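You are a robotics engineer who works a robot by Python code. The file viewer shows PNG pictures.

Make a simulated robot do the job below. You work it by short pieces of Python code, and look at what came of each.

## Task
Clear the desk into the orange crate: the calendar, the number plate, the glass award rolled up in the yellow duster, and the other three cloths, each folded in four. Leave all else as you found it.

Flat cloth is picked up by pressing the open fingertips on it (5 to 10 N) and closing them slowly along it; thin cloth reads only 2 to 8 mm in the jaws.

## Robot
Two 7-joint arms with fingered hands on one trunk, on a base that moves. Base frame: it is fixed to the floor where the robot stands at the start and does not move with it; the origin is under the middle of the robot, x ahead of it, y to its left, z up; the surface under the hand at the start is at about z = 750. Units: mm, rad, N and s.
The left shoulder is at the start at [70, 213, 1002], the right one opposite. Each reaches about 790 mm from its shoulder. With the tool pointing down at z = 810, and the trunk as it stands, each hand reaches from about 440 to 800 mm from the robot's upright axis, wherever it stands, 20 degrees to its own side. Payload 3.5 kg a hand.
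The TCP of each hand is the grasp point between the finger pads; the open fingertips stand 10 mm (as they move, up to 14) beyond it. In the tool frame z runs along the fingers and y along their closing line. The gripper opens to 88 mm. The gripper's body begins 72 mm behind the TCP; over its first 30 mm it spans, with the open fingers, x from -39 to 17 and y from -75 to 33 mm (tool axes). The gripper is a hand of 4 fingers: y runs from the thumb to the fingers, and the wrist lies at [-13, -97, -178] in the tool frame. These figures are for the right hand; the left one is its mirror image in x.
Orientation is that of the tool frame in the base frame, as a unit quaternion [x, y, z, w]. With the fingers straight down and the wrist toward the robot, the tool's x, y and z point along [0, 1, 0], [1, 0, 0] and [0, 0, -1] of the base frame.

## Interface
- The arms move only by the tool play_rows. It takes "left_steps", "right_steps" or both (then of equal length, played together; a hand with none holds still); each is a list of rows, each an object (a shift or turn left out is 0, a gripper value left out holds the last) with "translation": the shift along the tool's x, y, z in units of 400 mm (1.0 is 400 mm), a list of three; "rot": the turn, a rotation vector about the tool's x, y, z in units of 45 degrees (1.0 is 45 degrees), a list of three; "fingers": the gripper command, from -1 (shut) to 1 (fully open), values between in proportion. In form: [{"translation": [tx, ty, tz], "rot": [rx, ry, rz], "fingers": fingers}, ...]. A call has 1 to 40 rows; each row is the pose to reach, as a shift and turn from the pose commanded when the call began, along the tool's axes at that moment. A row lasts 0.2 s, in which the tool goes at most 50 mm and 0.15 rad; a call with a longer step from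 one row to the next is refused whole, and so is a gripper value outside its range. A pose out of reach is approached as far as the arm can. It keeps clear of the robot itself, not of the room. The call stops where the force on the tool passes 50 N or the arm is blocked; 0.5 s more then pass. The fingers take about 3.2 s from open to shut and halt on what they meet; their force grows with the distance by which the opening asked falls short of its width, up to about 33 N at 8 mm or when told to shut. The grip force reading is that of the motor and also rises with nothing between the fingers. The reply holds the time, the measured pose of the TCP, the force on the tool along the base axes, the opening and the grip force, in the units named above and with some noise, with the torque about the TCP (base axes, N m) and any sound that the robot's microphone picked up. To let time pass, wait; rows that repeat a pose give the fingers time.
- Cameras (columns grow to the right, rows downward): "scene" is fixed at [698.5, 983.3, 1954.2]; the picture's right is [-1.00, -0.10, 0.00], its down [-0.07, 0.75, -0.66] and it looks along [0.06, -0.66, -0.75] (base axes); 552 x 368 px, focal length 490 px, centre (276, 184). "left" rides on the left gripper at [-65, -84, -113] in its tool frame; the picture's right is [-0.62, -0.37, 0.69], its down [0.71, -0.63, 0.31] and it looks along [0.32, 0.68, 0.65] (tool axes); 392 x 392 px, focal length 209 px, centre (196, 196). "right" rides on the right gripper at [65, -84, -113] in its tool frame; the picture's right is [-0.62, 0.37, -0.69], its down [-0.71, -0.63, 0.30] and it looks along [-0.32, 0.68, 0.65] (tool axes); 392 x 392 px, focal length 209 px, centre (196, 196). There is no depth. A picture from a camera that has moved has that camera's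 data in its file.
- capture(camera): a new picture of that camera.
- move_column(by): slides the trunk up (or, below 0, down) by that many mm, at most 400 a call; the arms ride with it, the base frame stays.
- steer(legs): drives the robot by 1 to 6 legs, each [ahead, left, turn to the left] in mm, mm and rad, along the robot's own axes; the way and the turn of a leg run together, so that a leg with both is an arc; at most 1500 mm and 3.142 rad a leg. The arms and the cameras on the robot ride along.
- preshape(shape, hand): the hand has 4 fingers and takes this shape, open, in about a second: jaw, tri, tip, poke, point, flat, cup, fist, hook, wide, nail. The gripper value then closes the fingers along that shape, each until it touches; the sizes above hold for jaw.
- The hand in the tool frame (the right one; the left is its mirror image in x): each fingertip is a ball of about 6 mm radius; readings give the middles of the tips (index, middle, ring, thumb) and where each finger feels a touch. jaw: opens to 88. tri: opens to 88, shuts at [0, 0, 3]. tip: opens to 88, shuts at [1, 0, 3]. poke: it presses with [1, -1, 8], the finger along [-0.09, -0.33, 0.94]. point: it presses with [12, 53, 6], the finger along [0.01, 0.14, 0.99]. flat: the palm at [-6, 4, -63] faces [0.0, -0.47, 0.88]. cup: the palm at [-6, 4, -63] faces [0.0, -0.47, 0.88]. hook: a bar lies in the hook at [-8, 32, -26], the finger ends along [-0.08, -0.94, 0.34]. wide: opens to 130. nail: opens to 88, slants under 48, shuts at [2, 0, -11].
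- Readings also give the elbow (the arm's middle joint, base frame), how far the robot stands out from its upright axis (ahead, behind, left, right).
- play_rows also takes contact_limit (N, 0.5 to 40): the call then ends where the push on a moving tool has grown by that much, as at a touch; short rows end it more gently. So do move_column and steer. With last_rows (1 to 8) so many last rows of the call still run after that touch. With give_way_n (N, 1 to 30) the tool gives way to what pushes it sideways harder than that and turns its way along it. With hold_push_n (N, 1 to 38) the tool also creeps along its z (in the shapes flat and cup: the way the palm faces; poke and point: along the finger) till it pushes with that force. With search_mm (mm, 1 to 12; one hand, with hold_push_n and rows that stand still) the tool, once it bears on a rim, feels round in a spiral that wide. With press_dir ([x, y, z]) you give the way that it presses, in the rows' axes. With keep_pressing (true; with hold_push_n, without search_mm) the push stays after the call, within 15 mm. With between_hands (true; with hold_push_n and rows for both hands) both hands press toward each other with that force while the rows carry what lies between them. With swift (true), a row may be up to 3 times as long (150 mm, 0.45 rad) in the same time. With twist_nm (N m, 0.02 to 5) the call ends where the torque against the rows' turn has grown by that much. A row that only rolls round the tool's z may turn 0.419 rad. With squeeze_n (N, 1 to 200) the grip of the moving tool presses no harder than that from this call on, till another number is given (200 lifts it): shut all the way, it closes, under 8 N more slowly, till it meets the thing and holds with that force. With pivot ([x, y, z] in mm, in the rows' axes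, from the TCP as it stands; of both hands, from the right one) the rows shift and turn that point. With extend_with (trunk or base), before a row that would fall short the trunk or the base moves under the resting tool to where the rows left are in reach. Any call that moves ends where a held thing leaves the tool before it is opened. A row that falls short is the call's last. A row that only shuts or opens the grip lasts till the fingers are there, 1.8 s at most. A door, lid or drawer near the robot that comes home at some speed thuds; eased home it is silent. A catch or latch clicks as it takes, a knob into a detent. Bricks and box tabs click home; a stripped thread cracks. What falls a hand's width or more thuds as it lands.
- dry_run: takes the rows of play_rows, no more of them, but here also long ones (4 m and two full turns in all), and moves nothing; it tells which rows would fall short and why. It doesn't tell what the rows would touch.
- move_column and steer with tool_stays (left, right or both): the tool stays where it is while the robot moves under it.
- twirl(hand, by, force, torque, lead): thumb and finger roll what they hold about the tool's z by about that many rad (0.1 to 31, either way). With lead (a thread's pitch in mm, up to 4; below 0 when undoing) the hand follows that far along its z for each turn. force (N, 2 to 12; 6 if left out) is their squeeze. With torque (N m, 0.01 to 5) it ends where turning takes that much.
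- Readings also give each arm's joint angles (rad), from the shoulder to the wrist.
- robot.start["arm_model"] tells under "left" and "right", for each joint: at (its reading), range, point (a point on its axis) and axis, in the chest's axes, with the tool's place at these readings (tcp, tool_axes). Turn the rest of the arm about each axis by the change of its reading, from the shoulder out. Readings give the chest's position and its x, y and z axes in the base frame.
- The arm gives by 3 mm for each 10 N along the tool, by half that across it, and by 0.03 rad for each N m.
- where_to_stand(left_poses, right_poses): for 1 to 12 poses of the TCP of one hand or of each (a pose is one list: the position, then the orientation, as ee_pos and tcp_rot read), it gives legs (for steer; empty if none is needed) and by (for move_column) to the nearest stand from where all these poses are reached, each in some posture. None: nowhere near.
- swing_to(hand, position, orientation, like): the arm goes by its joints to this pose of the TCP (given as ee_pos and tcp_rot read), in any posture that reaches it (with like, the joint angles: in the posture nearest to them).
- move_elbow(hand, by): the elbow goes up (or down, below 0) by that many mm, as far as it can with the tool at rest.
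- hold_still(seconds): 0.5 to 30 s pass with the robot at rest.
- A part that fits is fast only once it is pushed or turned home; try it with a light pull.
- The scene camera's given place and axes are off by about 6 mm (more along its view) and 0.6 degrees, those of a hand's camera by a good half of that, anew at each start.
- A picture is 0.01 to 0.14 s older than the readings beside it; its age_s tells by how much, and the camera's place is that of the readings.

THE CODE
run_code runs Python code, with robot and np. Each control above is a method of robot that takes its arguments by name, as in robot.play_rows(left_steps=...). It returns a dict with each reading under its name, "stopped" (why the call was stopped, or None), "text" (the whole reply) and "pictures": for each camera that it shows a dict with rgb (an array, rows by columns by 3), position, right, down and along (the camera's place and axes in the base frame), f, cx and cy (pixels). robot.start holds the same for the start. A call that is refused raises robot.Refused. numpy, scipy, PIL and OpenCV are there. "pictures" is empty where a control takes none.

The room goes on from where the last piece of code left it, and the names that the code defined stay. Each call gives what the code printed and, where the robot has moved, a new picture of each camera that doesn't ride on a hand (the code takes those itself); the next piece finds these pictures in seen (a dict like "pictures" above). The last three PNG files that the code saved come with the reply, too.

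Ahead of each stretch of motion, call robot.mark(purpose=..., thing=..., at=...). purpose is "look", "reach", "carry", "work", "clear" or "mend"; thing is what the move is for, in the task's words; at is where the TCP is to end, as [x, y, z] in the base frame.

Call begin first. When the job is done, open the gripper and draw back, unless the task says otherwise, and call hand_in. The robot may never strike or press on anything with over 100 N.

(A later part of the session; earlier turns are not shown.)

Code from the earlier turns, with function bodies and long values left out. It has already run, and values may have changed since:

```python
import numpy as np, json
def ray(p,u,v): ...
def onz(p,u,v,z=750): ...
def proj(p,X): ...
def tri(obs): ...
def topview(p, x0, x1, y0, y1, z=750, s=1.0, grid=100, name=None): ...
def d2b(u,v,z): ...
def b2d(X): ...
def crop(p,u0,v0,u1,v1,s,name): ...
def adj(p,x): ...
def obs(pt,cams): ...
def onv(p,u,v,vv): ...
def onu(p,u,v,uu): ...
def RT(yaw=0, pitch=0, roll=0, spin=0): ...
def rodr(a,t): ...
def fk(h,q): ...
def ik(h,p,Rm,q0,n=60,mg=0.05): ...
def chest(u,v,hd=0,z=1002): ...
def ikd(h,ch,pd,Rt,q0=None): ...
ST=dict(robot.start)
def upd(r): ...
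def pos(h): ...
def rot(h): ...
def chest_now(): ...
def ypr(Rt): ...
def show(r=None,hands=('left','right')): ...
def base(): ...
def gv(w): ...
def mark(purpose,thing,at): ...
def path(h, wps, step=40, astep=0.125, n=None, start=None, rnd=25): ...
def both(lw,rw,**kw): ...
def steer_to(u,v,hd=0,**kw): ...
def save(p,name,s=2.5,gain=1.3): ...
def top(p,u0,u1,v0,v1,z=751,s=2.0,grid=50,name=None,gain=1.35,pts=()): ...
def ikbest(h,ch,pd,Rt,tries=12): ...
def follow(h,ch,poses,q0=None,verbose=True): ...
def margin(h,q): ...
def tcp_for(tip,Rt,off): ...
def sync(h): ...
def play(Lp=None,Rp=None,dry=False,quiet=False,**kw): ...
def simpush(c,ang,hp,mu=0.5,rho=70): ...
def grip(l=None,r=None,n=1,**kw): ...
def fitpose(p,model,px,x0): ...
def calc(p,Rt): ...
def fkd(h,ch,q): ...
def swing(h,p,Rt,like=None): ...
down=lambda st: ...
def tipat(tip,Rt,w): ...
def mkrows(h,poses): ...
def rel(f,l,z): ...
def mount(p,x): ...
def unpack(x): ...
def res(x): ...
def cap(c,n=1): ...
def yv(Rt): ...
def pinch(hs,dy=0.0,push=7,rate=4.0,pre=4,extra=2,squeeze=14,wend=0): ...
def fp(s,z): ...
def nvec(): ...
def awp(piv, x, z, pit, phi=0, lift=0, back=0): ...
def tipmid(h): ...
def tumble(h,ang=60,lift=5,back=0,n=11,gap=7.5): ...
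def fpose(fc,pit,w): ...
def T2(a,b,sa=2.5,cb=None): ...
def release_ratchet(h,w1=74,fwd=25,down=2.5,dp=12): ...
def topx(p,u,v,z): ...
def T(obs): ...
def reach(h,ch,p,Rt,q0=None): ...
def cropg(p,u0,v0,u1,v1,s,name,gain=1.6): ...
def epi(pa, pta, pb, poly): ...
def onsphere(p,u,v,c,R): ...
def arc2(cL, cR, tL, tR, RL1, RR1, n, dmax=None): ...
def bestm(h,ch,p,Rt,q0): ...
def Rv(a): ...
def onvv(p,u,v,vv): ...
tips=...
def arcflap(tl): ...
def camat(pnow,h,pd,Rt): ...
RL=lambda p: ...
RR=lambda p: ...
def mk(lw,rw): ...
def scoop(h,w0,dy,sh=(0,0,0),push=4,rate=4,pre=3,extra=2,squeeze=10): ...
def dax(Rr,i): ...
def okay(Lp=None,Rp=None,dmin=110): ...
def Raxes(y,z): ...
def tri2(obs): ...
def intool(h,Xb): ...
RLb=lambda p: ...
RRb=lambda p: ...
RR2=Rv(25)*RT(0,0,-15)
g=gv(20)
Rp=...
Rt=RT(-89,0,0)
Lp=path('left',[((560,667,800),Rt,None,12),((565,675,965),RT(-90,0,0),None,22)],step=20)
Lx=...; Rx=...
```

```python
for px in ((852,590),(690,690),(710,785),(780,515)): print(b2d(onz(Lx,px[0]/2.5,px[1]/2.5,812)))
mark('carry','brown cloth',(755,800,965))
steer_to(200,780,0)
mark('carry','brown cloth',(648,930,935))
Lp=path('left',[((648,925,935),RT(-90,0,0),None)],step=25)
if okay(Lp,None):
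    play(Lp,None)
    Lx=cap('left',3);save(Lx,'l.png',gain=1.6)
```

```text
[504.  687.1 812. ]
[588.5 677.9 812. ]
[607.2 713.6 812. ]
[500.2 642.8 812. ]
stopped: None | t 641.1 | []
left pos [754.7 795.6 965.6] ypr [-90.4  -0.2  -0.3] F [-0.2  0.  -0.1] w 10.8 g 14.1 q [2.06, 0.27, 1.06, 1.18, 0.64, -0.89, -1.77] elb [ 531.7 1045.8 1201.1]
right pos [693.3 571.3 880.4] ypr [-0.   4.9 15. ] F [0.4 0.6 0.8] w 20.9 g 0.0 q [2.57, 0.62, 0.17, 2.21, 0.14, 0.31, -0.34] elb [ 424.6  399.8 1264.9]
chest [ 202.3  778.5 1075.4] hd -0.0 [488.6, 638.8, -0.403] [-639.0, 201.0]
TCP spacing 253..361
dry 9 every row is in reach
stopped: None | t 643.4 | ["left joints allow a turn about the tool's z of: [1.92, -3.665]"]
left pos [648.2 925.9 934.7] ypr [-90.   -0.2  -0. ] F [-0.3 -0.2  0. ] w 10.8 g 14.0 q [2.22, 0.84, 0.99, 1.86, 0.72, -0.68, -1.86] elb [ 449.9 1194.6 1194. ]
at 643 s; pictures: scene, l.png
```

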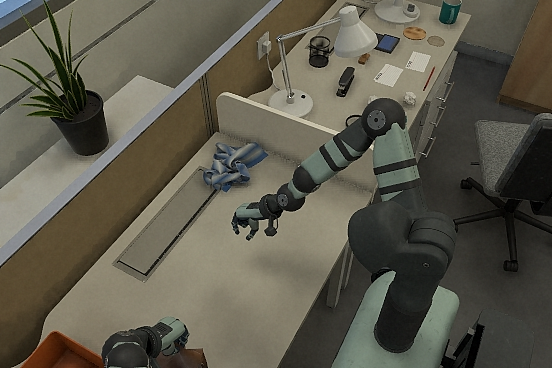

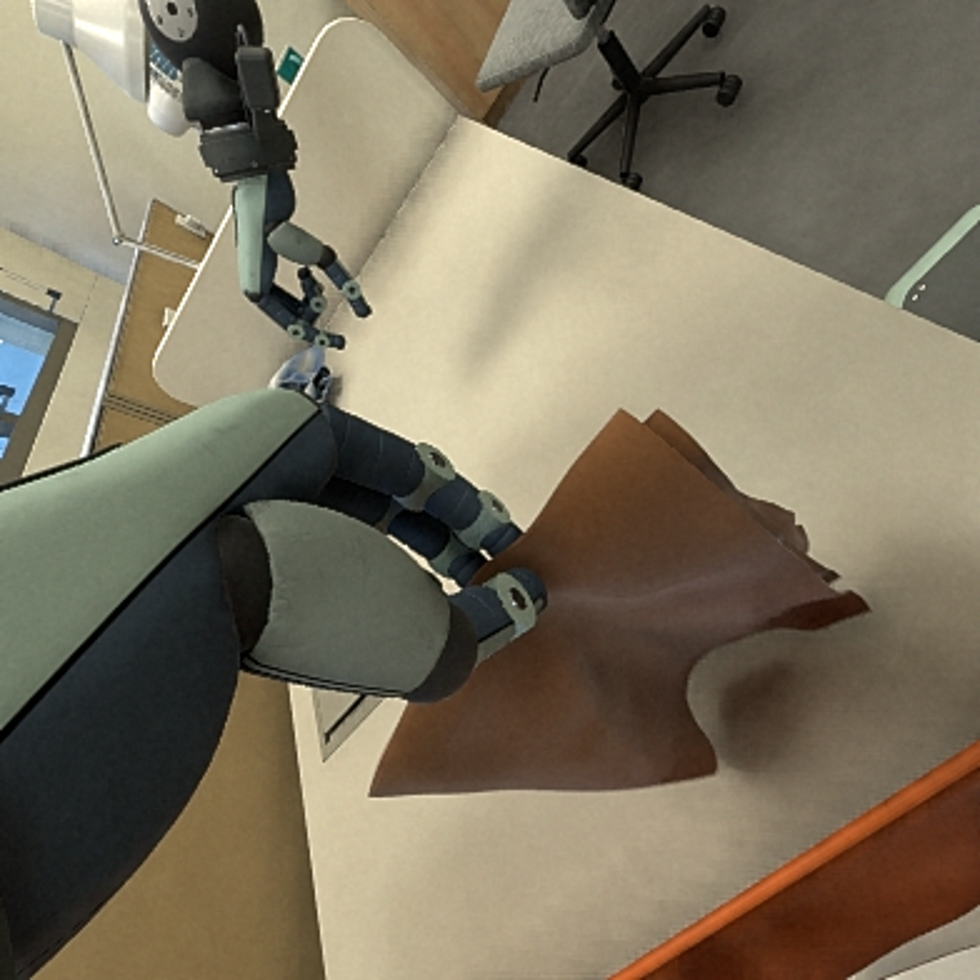

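```python
mark('carry','brown cloth',(650,1178,800))
Lp=path('left',[((650,962,890),RT(-90,0,0),None),((650,1015,888),RT(-90,0,0),None),((650,1090,866),RT(-90,3,0),None),((650,1148,826),RT(-90,5,0),None),((650,1178,802),RT(-90,5,0),None)],step=14)
if okay(Lp,None):
    play(Lp,None,contact_limit=8)
    Lx=cap('left',3);save(Lx,'l.png',gain=1.8)
```

```text
TCP spacing 365..613
dry 23 every row is in reach
stopped: None | t 656.4 | ["left joints allow a turn about the tool's z of: [1.92, -5.934]"]
left pos [ 650.5 1176.3  800.8] ypr [-90.    5.2   0.2] F [-0.2 -0.4  0.3] w 10.6 g 13.8 q [2.04, 1.02, 0.51, 1.25, 0.64, -1.12, -2.64] elb [ 429.3 1235.9 1128.9]
at 656 s; pictures: scene, l.png
```

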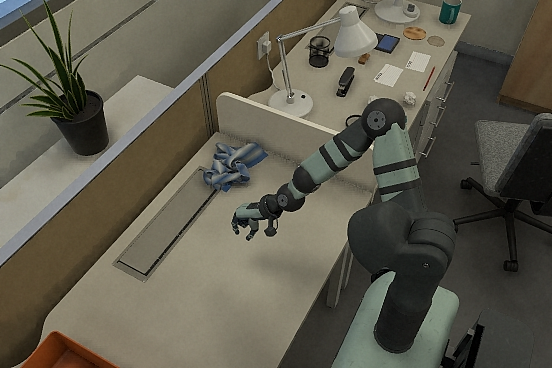

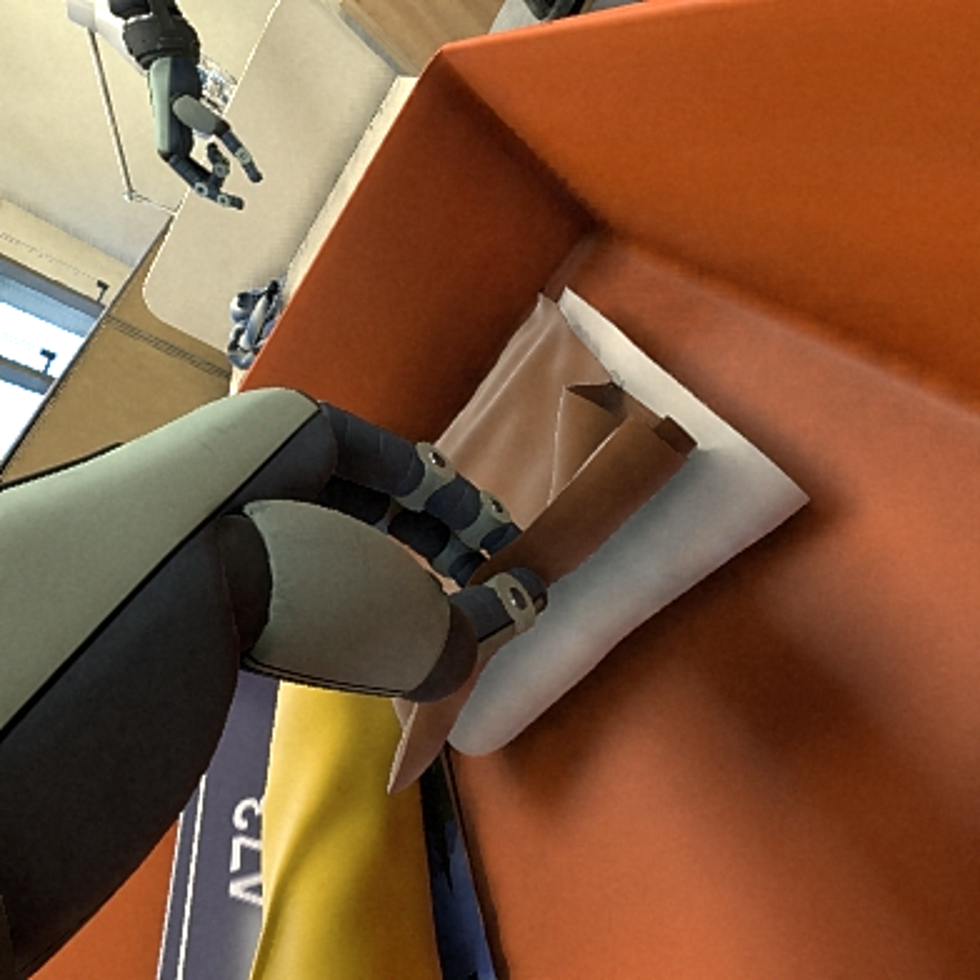

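```python
print(b2d(onz(Lx,541/2.5,295/2.5,778)),b2d(onz(Lx,566/2.5,287/2.5,768)))
Rt=RT(-90,5,0)
mark('carry','brown cloth',(649,1188,789))
Lp=[(np.array((650,1183,795.)),Rt,-1),(np.array((649,1188,790.)),Rt,-1)]
for i,w in enumerate((17,24,31,38,45)):
    Lp.append((np.array((649,1188+(w-11)*0.55,790.+i*0.7)),Rt,gv(w)))
Lp.append((Lp[-1][0],Rt,gv(45)))
if okay(Lp,None):
    play(Lp,None)
    mark('clear','brown cloth',(655,1160,930))
    Lp=path('left',[((649,1210,812),Rt,gv(45),12),((652,1195,865),RT(-85,0,0),gv(45)),((655,1160,930),RT(-75,-5,0),gv(45))],step=25)
    if okay(Lp,None): play(Lp,None)
    Lx=cap('left',3);save(Lx,'l.png',gain=1.6);top(Lx,520,800,980,1330,z=778,s=2.5,name='t.png',gain=1.7)
```

```text
[ 582.4 1045.3  778. ] [ 572.5 1041.5  768. ]
TCP spacing 618..642
dry 8 every row is in reach
stopped: None | t 658.5 | ["left joints allow a turn about the tool's z of: [1.92, -6.109]"]
left pos [ 649.  1206.5  792.3] ypr [-90.    5.1  -0.4] F [-0.2 -0.1  0.2] w 42.6 g 0.1 q [1.98, 0.99, 0.45, 1.12, 0.59, -1.23, -2.68] elb [ 437.7 1231.1 1121. ]
TCP spacing 591..642
dry 9 every row is in reach
stopped: None | t 660.8 | ["left joints allow a turn about the tool's z of: [2.269, -5.76]"]
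left pos [ 654.6 1160.   930.3] ypr [-75.1  -4.7   0.1] F [-0.2  0.1  0.4] w 43.3 g 0.0 q [2.56, 1.02, 0.44, 1.51, 0.92, -0.91, -2.31] elb [ 382.1 1236.8 1199.1]
at 661 s; pictures: scene, l.png, t.png
```

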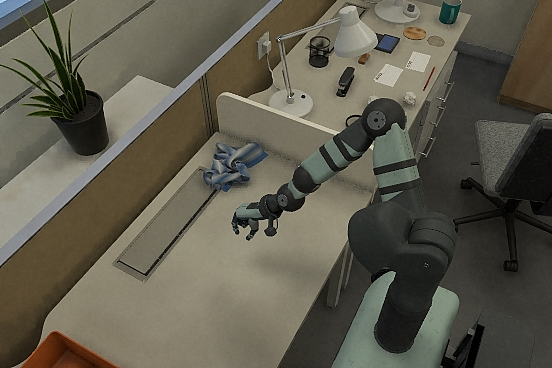

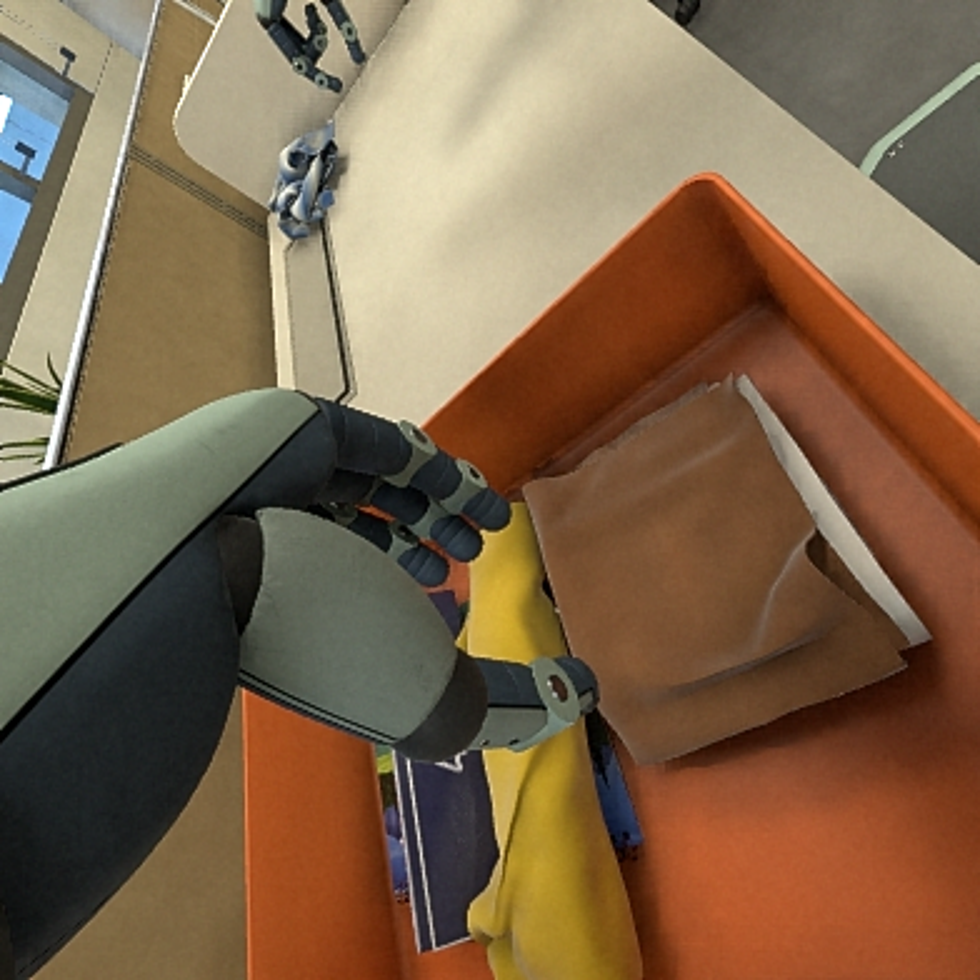

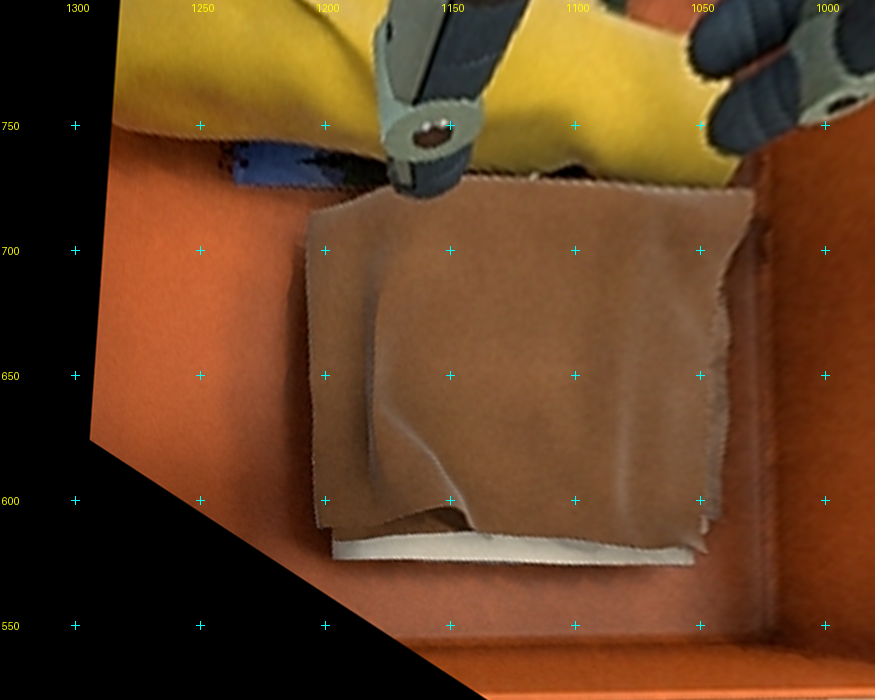

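```python
Sx=cap('scene',6);Rx=cap('right',4)
cropg(Sx,195,130,280,200,12,'s.png',1.7);save(Rx,'r.png');cropg(Lx,95,40,155,105,14,'l.png',1.5)
```

```text
at 661 s; pictures: s.png, r.png, l.png
```

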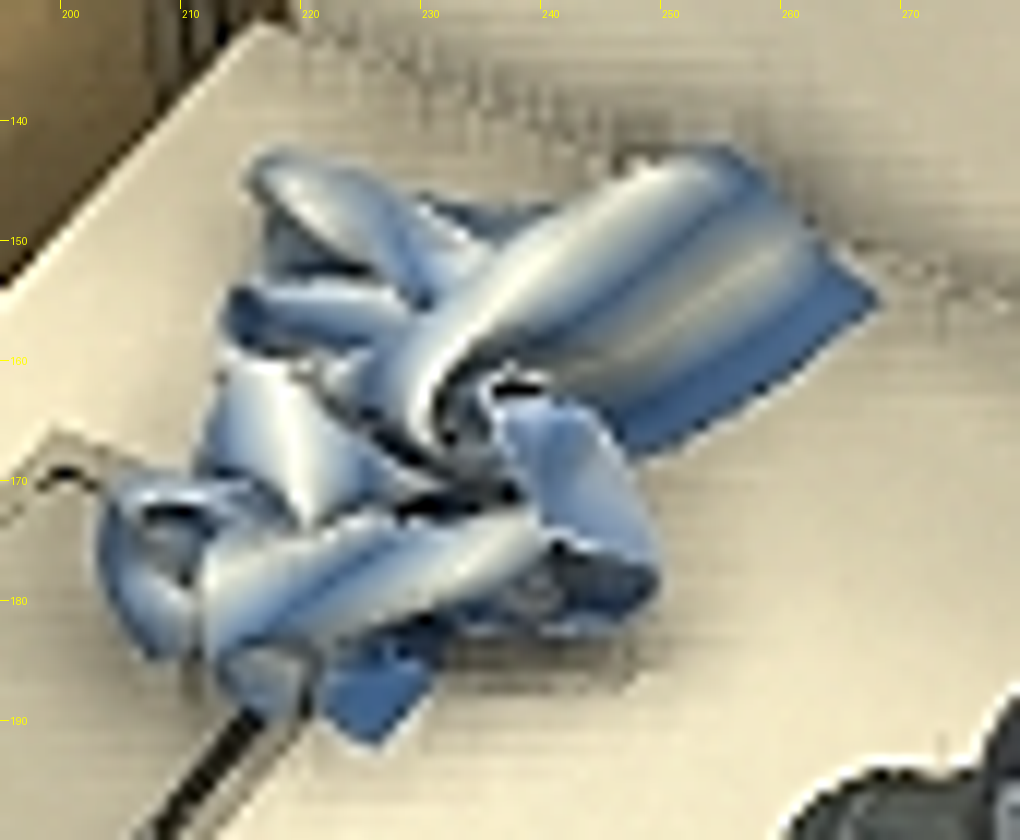

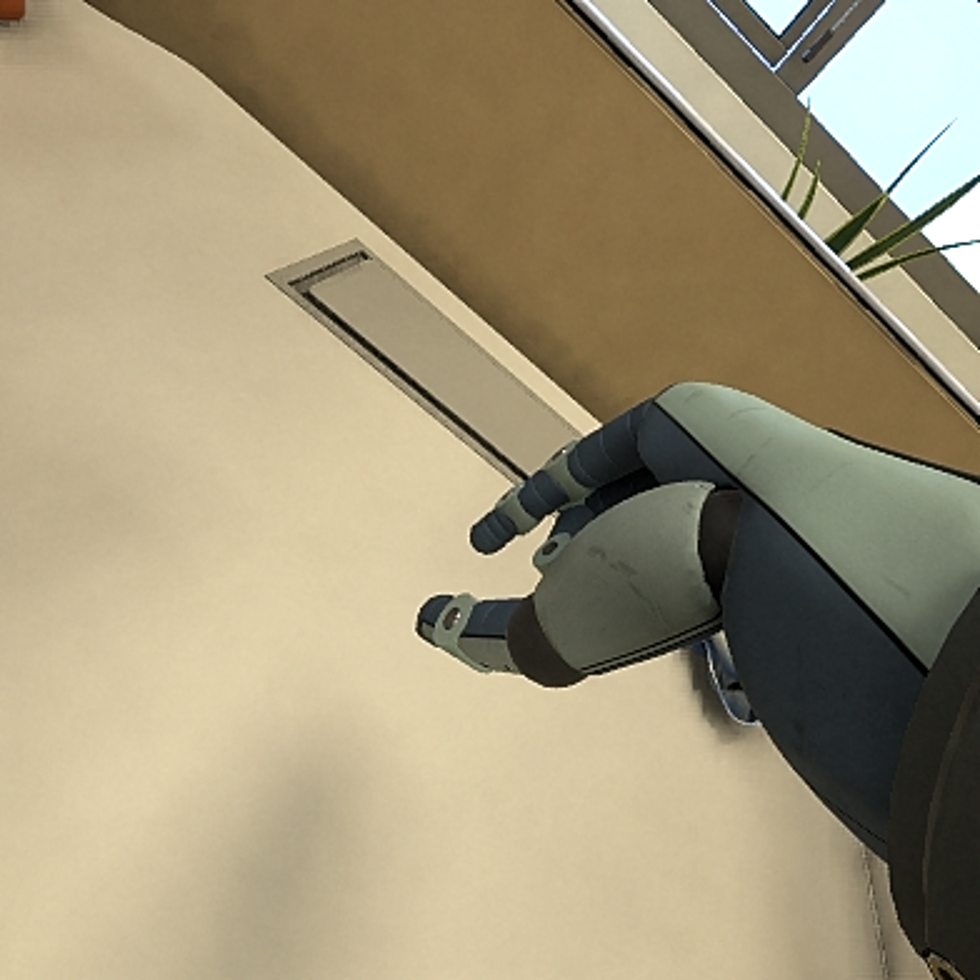

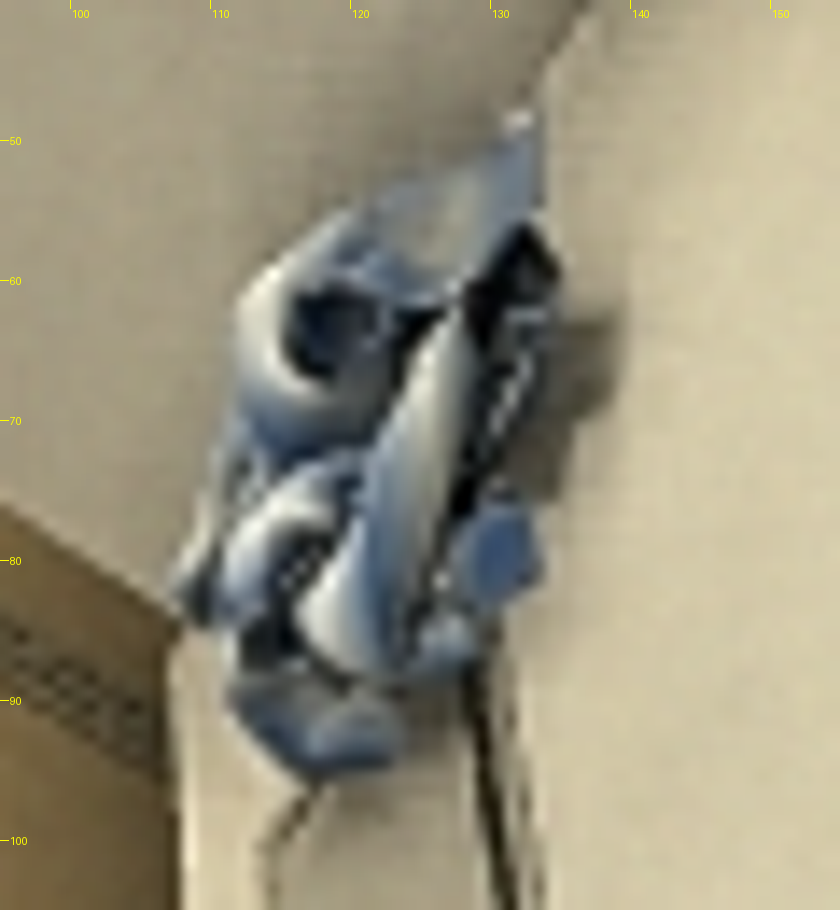

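```python
mark('reach','blue cloth',(770,385,880))
steer_to(280,592,0)
Rx=cap('right',3);Sx=cap('scene',3);save(Rx,'r.png')
```

```text
stopped: None | t 662.8 | []
left pos [729.5 969.9 930.8] ypr [-75.1  -4.9  -0. ] F [ 0.1 -0.2 -0.1] w 43.3 g 0.0 q [2.56, 1.01, 0.44, 1.52, 0.92, -0.91, -2.31] elb [ 457.7 1046.  1200.1]
right pos [769.5 382.3 879.8] ypr [ 0.1  4.8 15.1] F [0.6 0.5 0.8] w 20.9 g 0.2 q [2.57, 0.62, 0.17, 2.2, 0.14, 0.31, -0.34] elb [ 501.   209.3 1264.8]
chest [ 277.8  588.9 1075.2] hd 0.1 [485.3, 434.8, -0.396] [-639.0, 201.0]
at 663 s; pictures: scene, r.png
```

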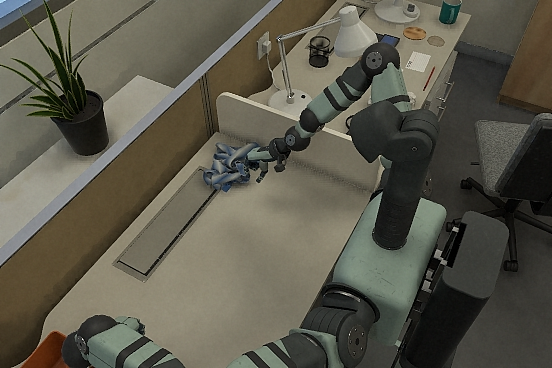

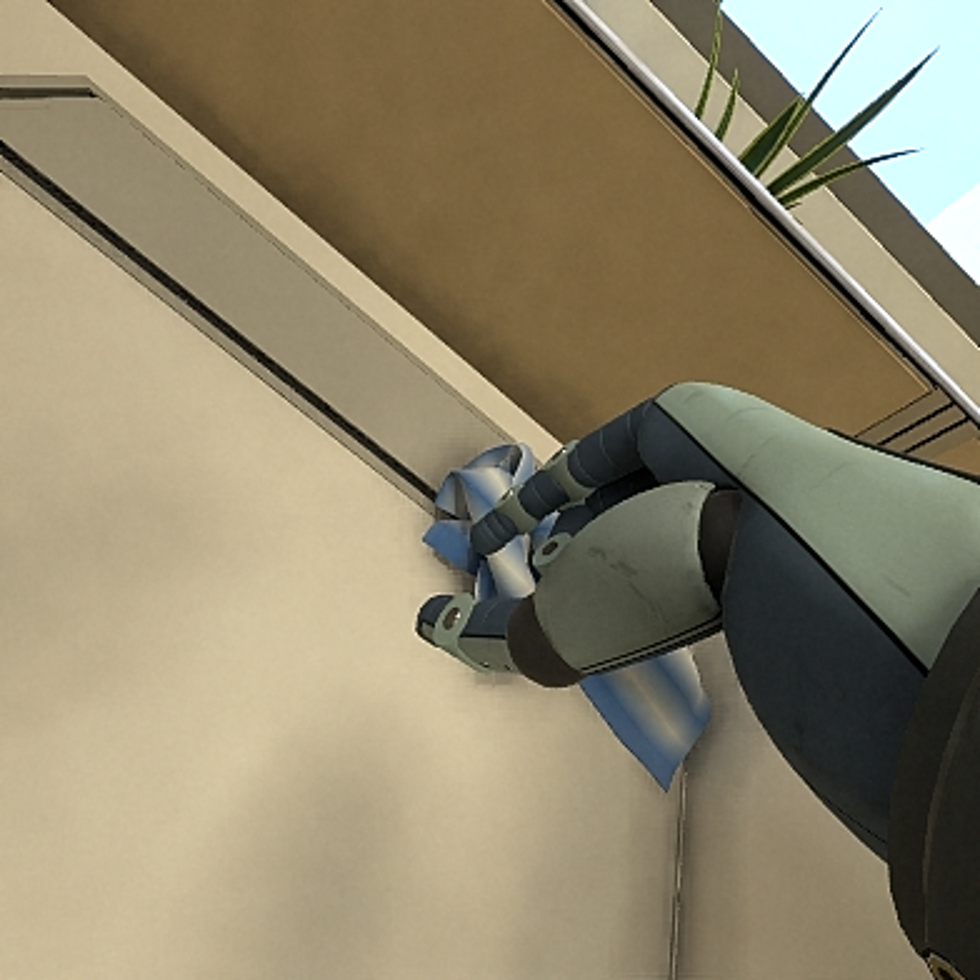

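```python
cropg(Rx,155,170,235,250,12,'r.png',1.6);cropg(Sx,205,165,250,200,22,'s.png',1.7)
T([(Rx,168.8,216.2),(Sx,226.5,192.2)])
T([(Rx,174.5,208.3),(Sx,222,188.5)])
T([(Rx,178,225),(Sx,231,186.5)])
R_b=Rx
```

```text
[874.5 384.  753.9] [[0.4, -0.2], [0.1, 0.2]]
[890.8 383.1 759.7] [[1.4, -0.6], [0.3, 0.7]]
[867.2 365.6 763.3] [[2.0, -1.1], [0.4, 1.0]]
at 663 s; pictures: r.png, s.png
```

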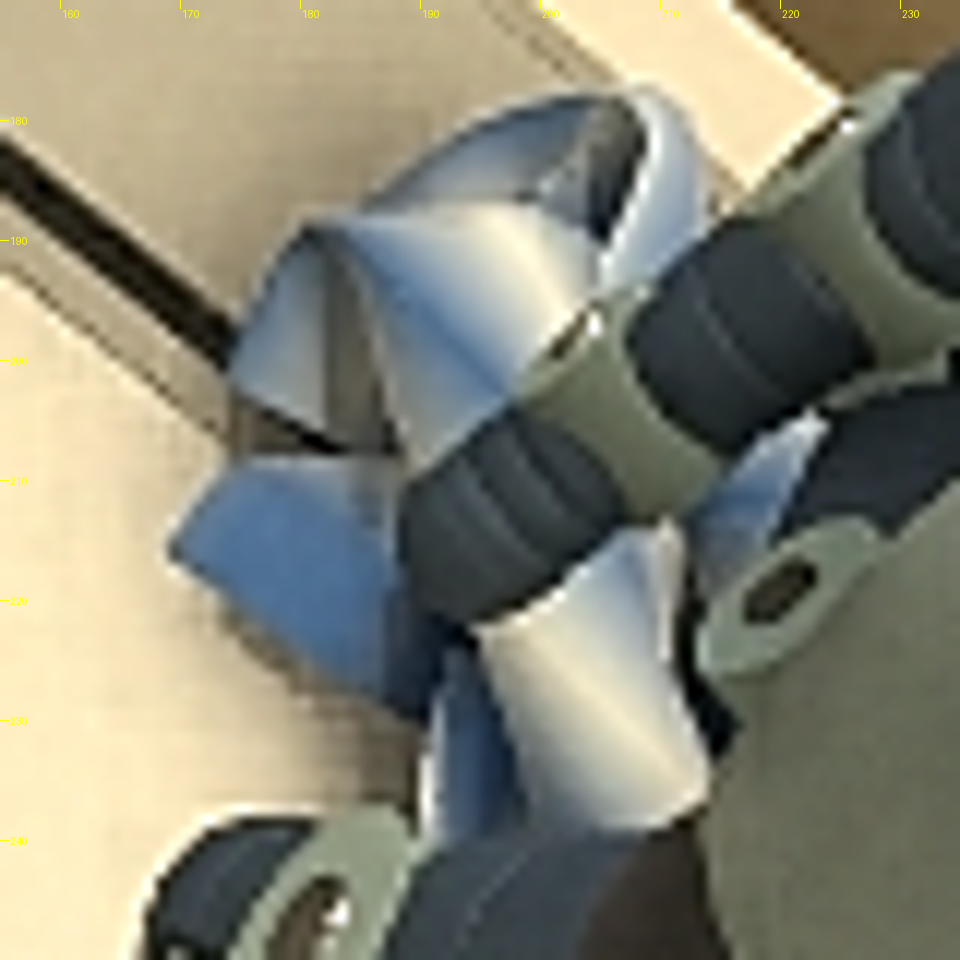

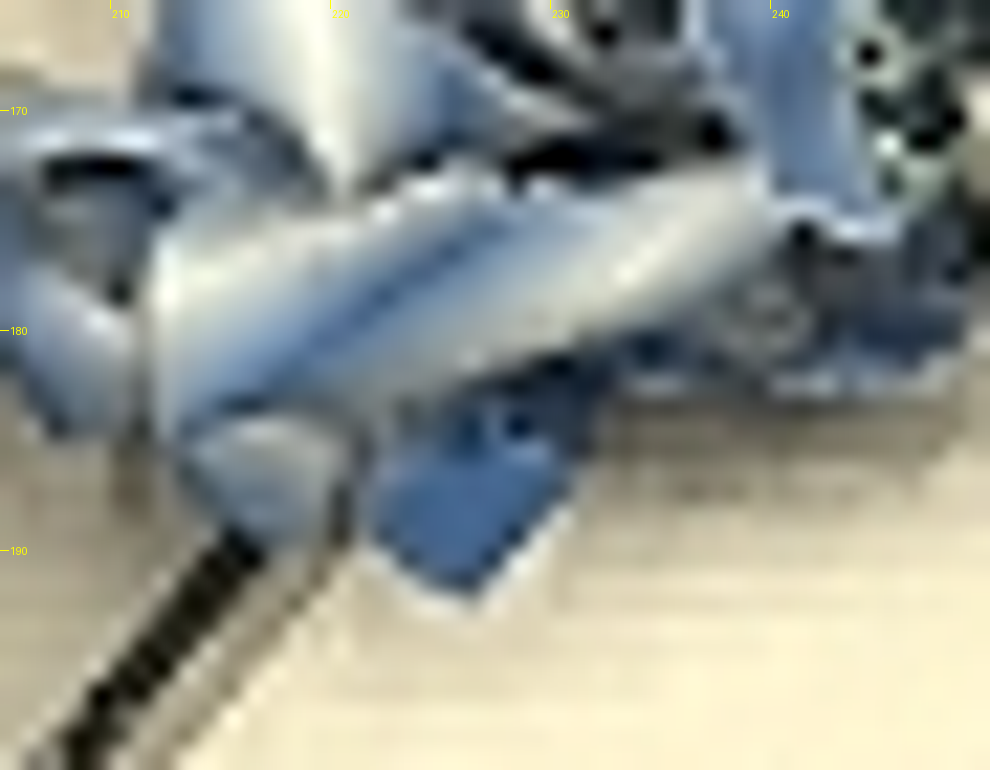

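```python
mark('reach','blue cloth',(868,392,805))
steer_to(298,535,0)
upd(robot.preshape(shape='tip',hand='left'))
Rg=RT(0,0,-30)
Lp,Rp=both([((800,700,930),RT(-30,0,-20),gv(45)),((860,450,860),Rg,gv(30)),((866,397,800),Rg,gv(30))],
           [((740,345,960),RT(0,0,35),gv(20)),((690,380,1000),RT(0,0,50),gv(20))],step=30)
if okay(Lp,Rp,dmin=200):
    play(Lp,Rp)
    Lx=cap('left',3);Rx=cap('right',3);Sx=cap('scene',3);save(Lx,'l.png');save(Rx,'r.png')
```

```text
stopped: None | t 664.4 | []
left pos [749.4 917.5 930.6] ypr [-75.1  -4.9  -0. ] F [0.2 0.1 0.2] w 43.3 g 0.0 q [2.56, 1.01, 0.44, 1.52, 0.92, -0.91, -2.31] elb [ 477.9  993.6 1200.1]
right pos [789.8 329.9 880.5] ypr [ 0.1  4.8 14.9] F [0.2 0.5 1. ] w 20.9 g 0.0 q [2.57, 0.62, 0.17, 2.21, 0.14, 0.31, -0.34] elb [ 520.9  157.1 1265.2]
chest [ 297.8  536.3 1075.3] hd 0.1 [478.2, 382.5, -0.399] [-639.0, 201.0]
TCP spacing 215..576
dry 21 every row is in reach
stopped: None | t 670.6 | ["left joints allow a turn about the tool's z of: [1.745, -0.698]", "right joints allow a turn about the tool's z of: [3.84, -3.665]"]
left pos [866.6 397.2 800. ] ypr [ -0.    0.2 -30. ] F [-0.1 -0.   0.5] w 30.2 g 0.1 q [1.68, -0.01, 1.1, 1.34, 0.55, 0.36, -0.07] elb [ 658.7  720.7 1094.8]
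right pos [689.7 378.9 999.5] ypr [ 0.  -0.1 50. ] F [0.9 0.7 1.2] w 20.9 g 0.0 q [2.98, 1.5, 0.47, 2.49, 0.69, -0.04, -0.15] elb [ 396.7   30.4 1104.9]
at 671 s; pictures: scene, l.png, r.png
```

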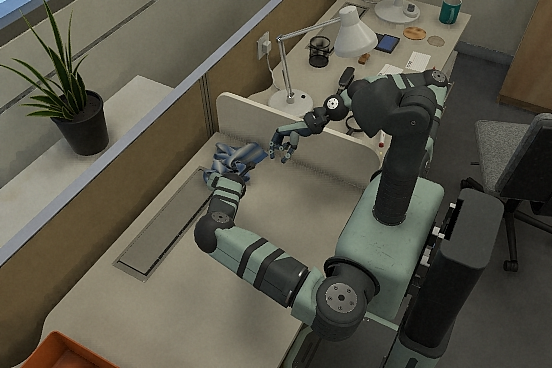

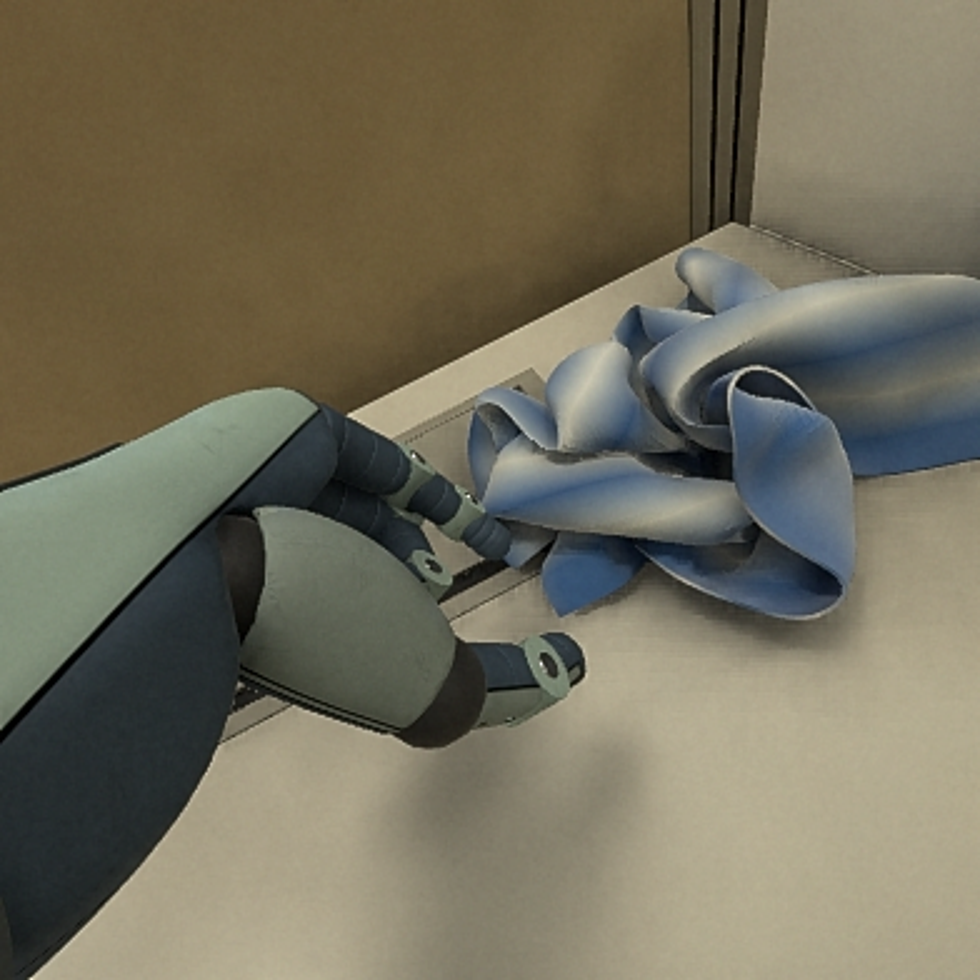

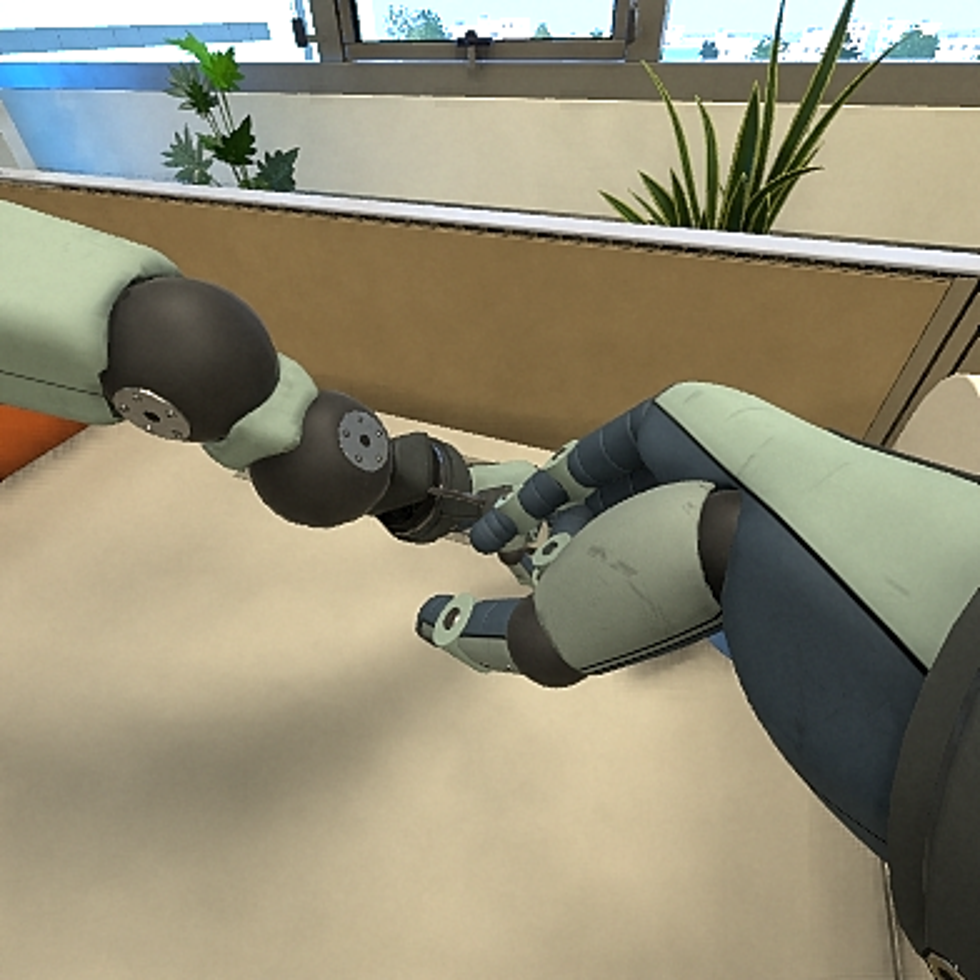

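```python
cropg(Lx,185,190,285,280,10,'l.png',1.7)
T([(Lx,223.5,247),(R_b,168.8,216.2)])
T([(Lx,216.5,230),(R_b,174.5,208.3)])
pl=[(168.8,216.2),(178,224),(186,228),(190,230)]
for pt in ((235,243),(247,236),(257,226)): print(pt,end=' '); epi(Lx,pt,R_b,pl)
for z in (751,): print([np.round(b2d(onz(Lx,a,b,z)),1).tolist() for a,b in ((223.5,247),(216.5,230),(235,243),(247,236),(257,226))])
print([np.round(proj(Lx,d2b(*t)),1).tolist() for t in tips('left')],tips('left'))
```

```text
[881.6 384.6 744.9] [[1.6, -0.4], [-0.7, -0.8]]
[903.5 382.7 742.8] [[0.7, -0.2], [-0.3, -0.3]]
(235, 243) [878.9 375.2 747.1] err 0.1 [172.8 219.6]
(247, 236) [879.7 361.6 746. ] err 0.1 [179.6 224.8]
(257, 226) [885.5 347.2 742.8] err 0.0 [187.1 228.6]
[[878.9, 386.6, 751.0], [898.5, 384.0, 751.0], [876.8, 375.6, 751.0], [877.1, 362.7, 751.0], [881.1, 349.4, 751.0]]
[[197.0, 217.2], [155.6, 237.8], [132.5, 255.5], [221.4, 263.8]] [[887.7 395.5 797.4]
 [863.6 423.2 829.7]
 [860.4 439.1 829.4]
 [844.3 396.1 798.3]]
at 671 s; pictures: l.png
```

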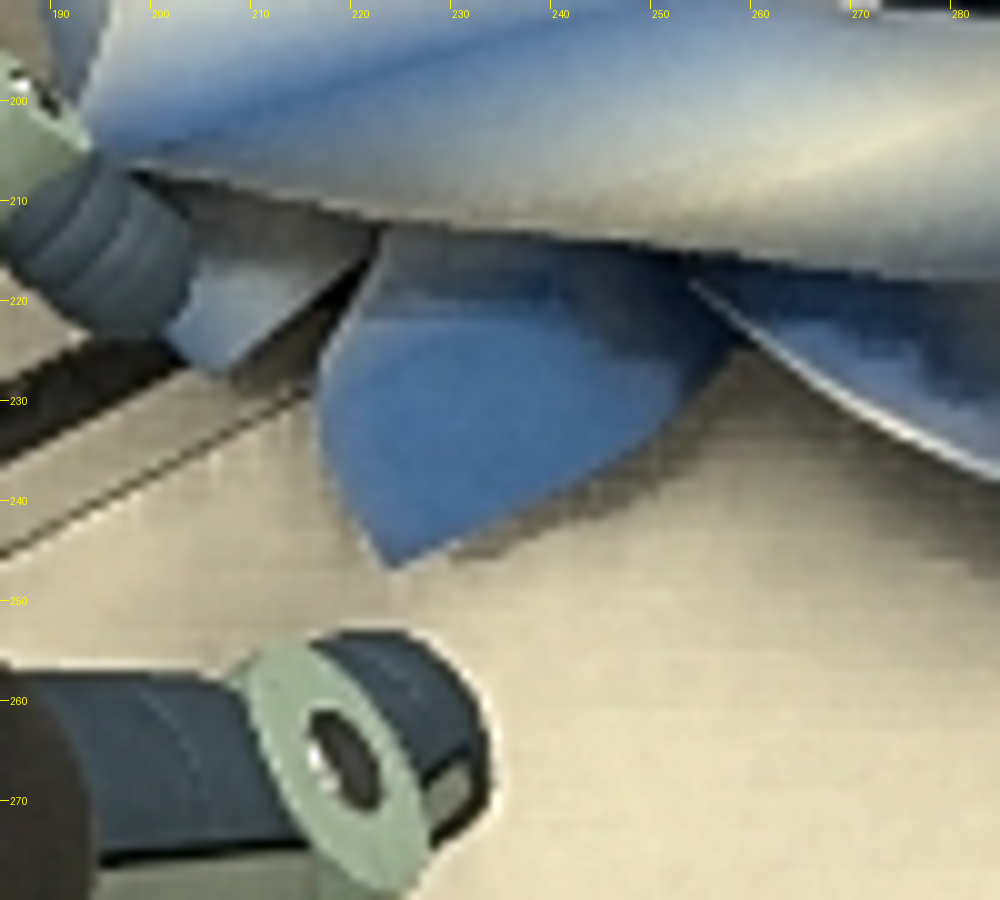

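```python
plR=[(181,188.5),(185,197),(188,208),(191,216),(195,223),(199,238)]
for pt in ((196,206.5),(210,210),(223,212.3),(240,214),(255,216.5),(275,218)):
    print(pt,end=' '); epi(Lx,pt,R_b,plR)
print(b2d(Lx['position']),b2d(R_b['position']))
```

```text
(196, 206.5) [931.6 390.5 758.5] err 0.2 [181.7 190. ]
(210, 210) [906.4 381.3 773.9] err 0.0 [185.2 197.6]
(223, 212.3) [899.4 371.8 770.6] err 0.0 [187.2 205.2]
(240, 214) [891.1 359.3 767.2] err 0.0 [190.5 214.6]
(255, 216.5) [875.  353.  777.9] err 0.0 [193.9 221. ]
(275, 218) [869.5 338.  769.5] err 0.0 [197.5 232.2]
[785.7 397.5 927.7] [673.1 417.1 996.9]
at 671 s; pictures: none, as the robot has not moved
```

```python
Rg=RT(-15,-10,-30)
idx=np.array(ST['left_fingertips'][0])
o=b2d(Rg.apply(idx))-b2d(np.zeros(3)); print(o, b2d(Rg.apply(np.array(ST['left_fingertips'][3])))-b2d(np.zeros(3)))
Pt=np.array([888,375,760.5])-o
mark('reach','blue cloth',tuple(Pt))
Lp=path('left',[(tuple(Pt+[-4,6,12]),Rg,gv(30),12),(tuple(Pt),Rg,gv(30),7)],step=12,rnd=5)
if okay(Lp,None,dmin=150):
    play(Lp,None)
    Lx=cap('left',2);cropg(Lx,150,170,270,290,8,'l0.png',1.7)
    def drag(h,sh,n,push,pre=3):
        Ri=rot(h).inv(); s=Ri.apply(d2b(*sh)-d2b(0,0,0))
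        rows=[{'translation':[0,0,0]}]*pre+[{'translation':list(s*i/n/400)} for i in range(1,n+1)]
        r=robot.play_rows(**{h+'_steps':rows},hold_push_n=push,press_dir=list(Ri.apply([0,0,-1]))); upd(r); show(r,(h,)); return r
    mark('work','blue cloth',tuple(Pt+[-32,34,-4]))
    drag('left',(-32,34,0),7,4)
    Lx=cap('left',2);save(Lx,'l.png',gain=1.5)
```

```text
[19.2 -6.8 -6.3] [-21.7   4.8   2.3]
TCP spacing 270..294
dry 7 every row is in reach
stopped: None | t 672.2 | ["left joints allow a turn about the tool's z of: [0.873, -0.524]"]
left pos [868.8 382.3 766.6] ypr [-14.9 -10.2 -30. ] F [-0.1 -0.   0.5] w 30.2 g 0.1 q [1.59, -0.12, 1.03, 0.95, 0.46, -0.14, -0.31] elb [ 654.8  688.5 1067. ]
stopped: None | t 674.7 | ["left joints allow a turn about the tool's z of: [1.222, -0.873]"]
left pos [838.  415.9 757.6] ypr [-14.8  -9.8 -30. ] F [ 0.3 -1.3  3.9] w 31.6 g 0.1 q [1.63, 0.04, 1.03, 1.26, 0.43, 0.02, -0.29] elb [ 660.1  737.8 1077. ]
at 675 s; pictures: scene, l0.png, l.png
```

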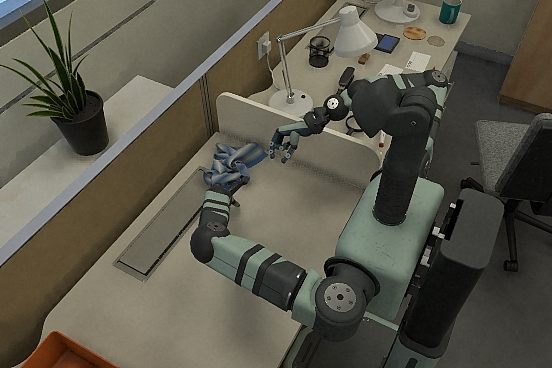

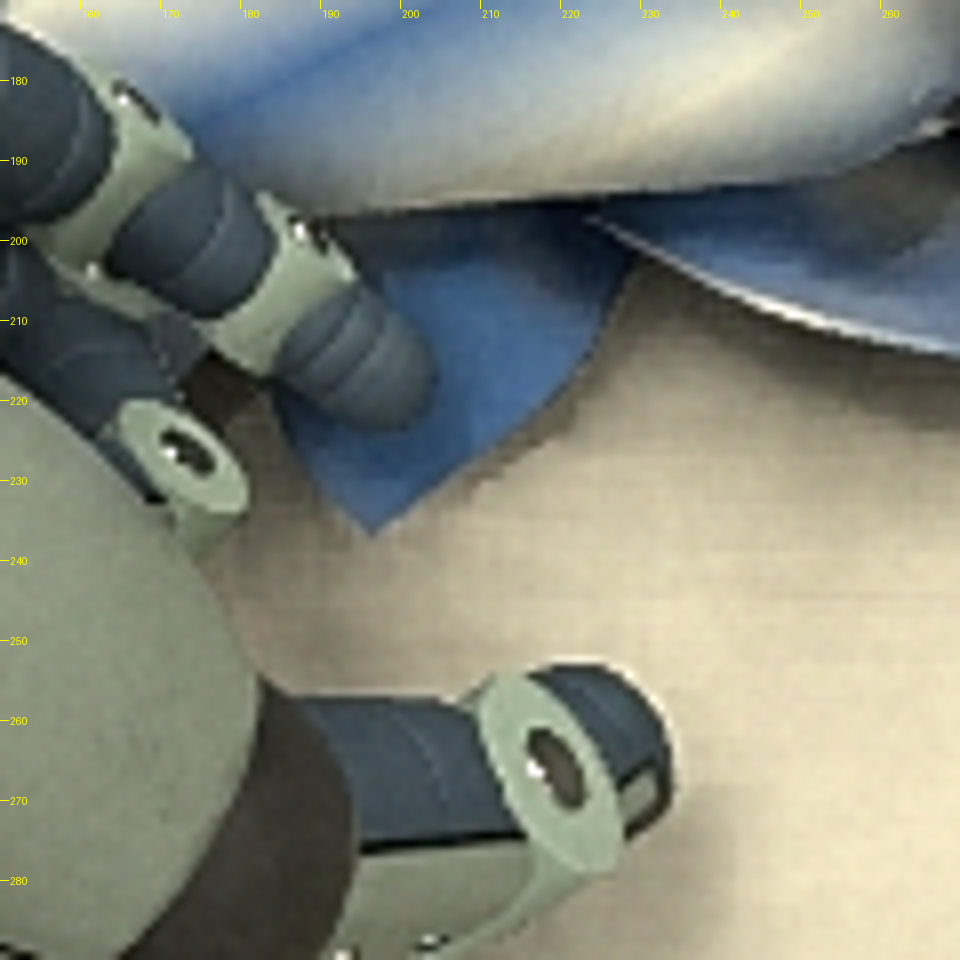

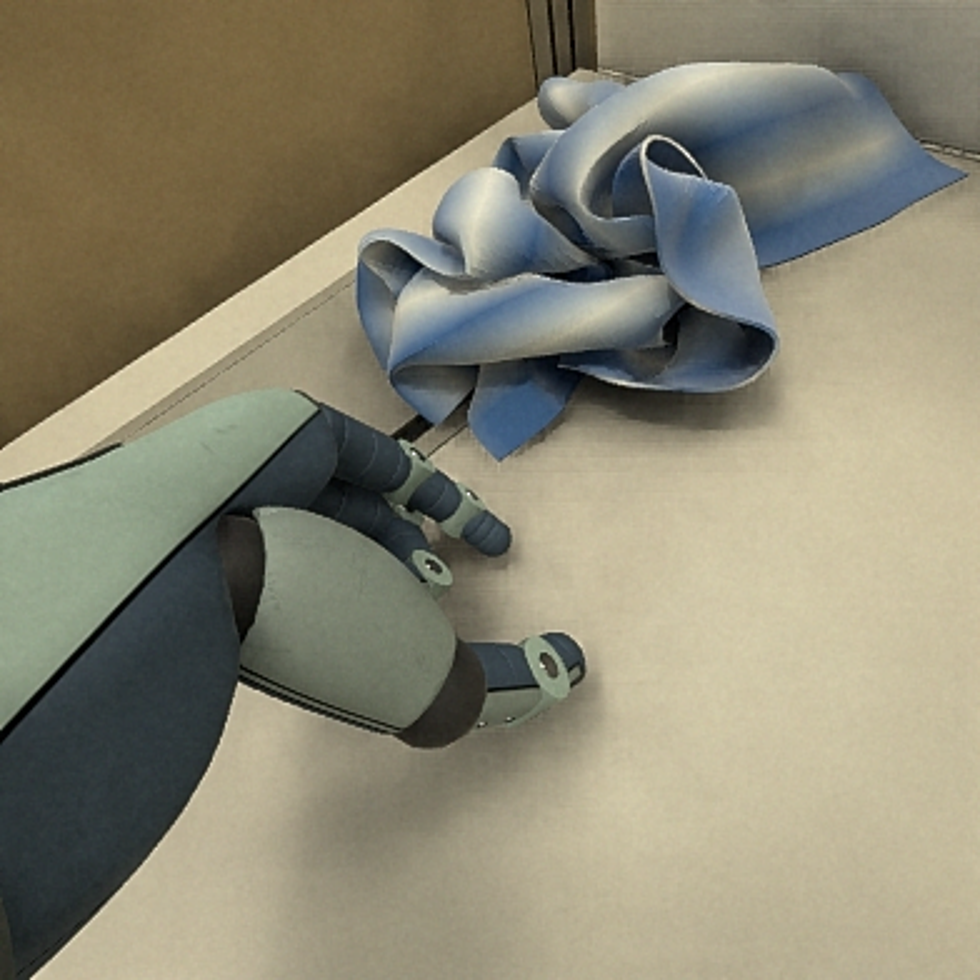

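```python
for z in (747,750): print([np.round(b2d(onz(Lx,a/2.5,b/2.5,z)),1).tolist() for a,b in ((500,461),(468,422),(480,368),(530,440),(565,408),(580,378))])
print('other corner',b2d(onz(Lx,430/2.5,427/2.5,747)),b2d(onz(Lx,968/2.5,175/2.5,747)))
cropg(Lx,140,115,260,205,9,'l.png',1.6)
```

```text
[[881.6, 385.8, 747.0], [904.5, 382.3, 747.0], [922.1, 361.6, 747.0], [880.2, 372.5, 747.0], [880.9, 354.3, 747.0], [886.9, 340.7, 747.0]]
[[879.7, 386.7, 750.0], [902.0, 383.3, 750.0], [919.3, 363.0, 750.0], [878.2, 373.7, 750.0], [879.0, 355.9, 750.0], [884.8, 342.5, 750.0]]
other corner [914.3 393.7 747. ] [841.9 171.2 747. ]
at 675 s; pictures: l.png
```

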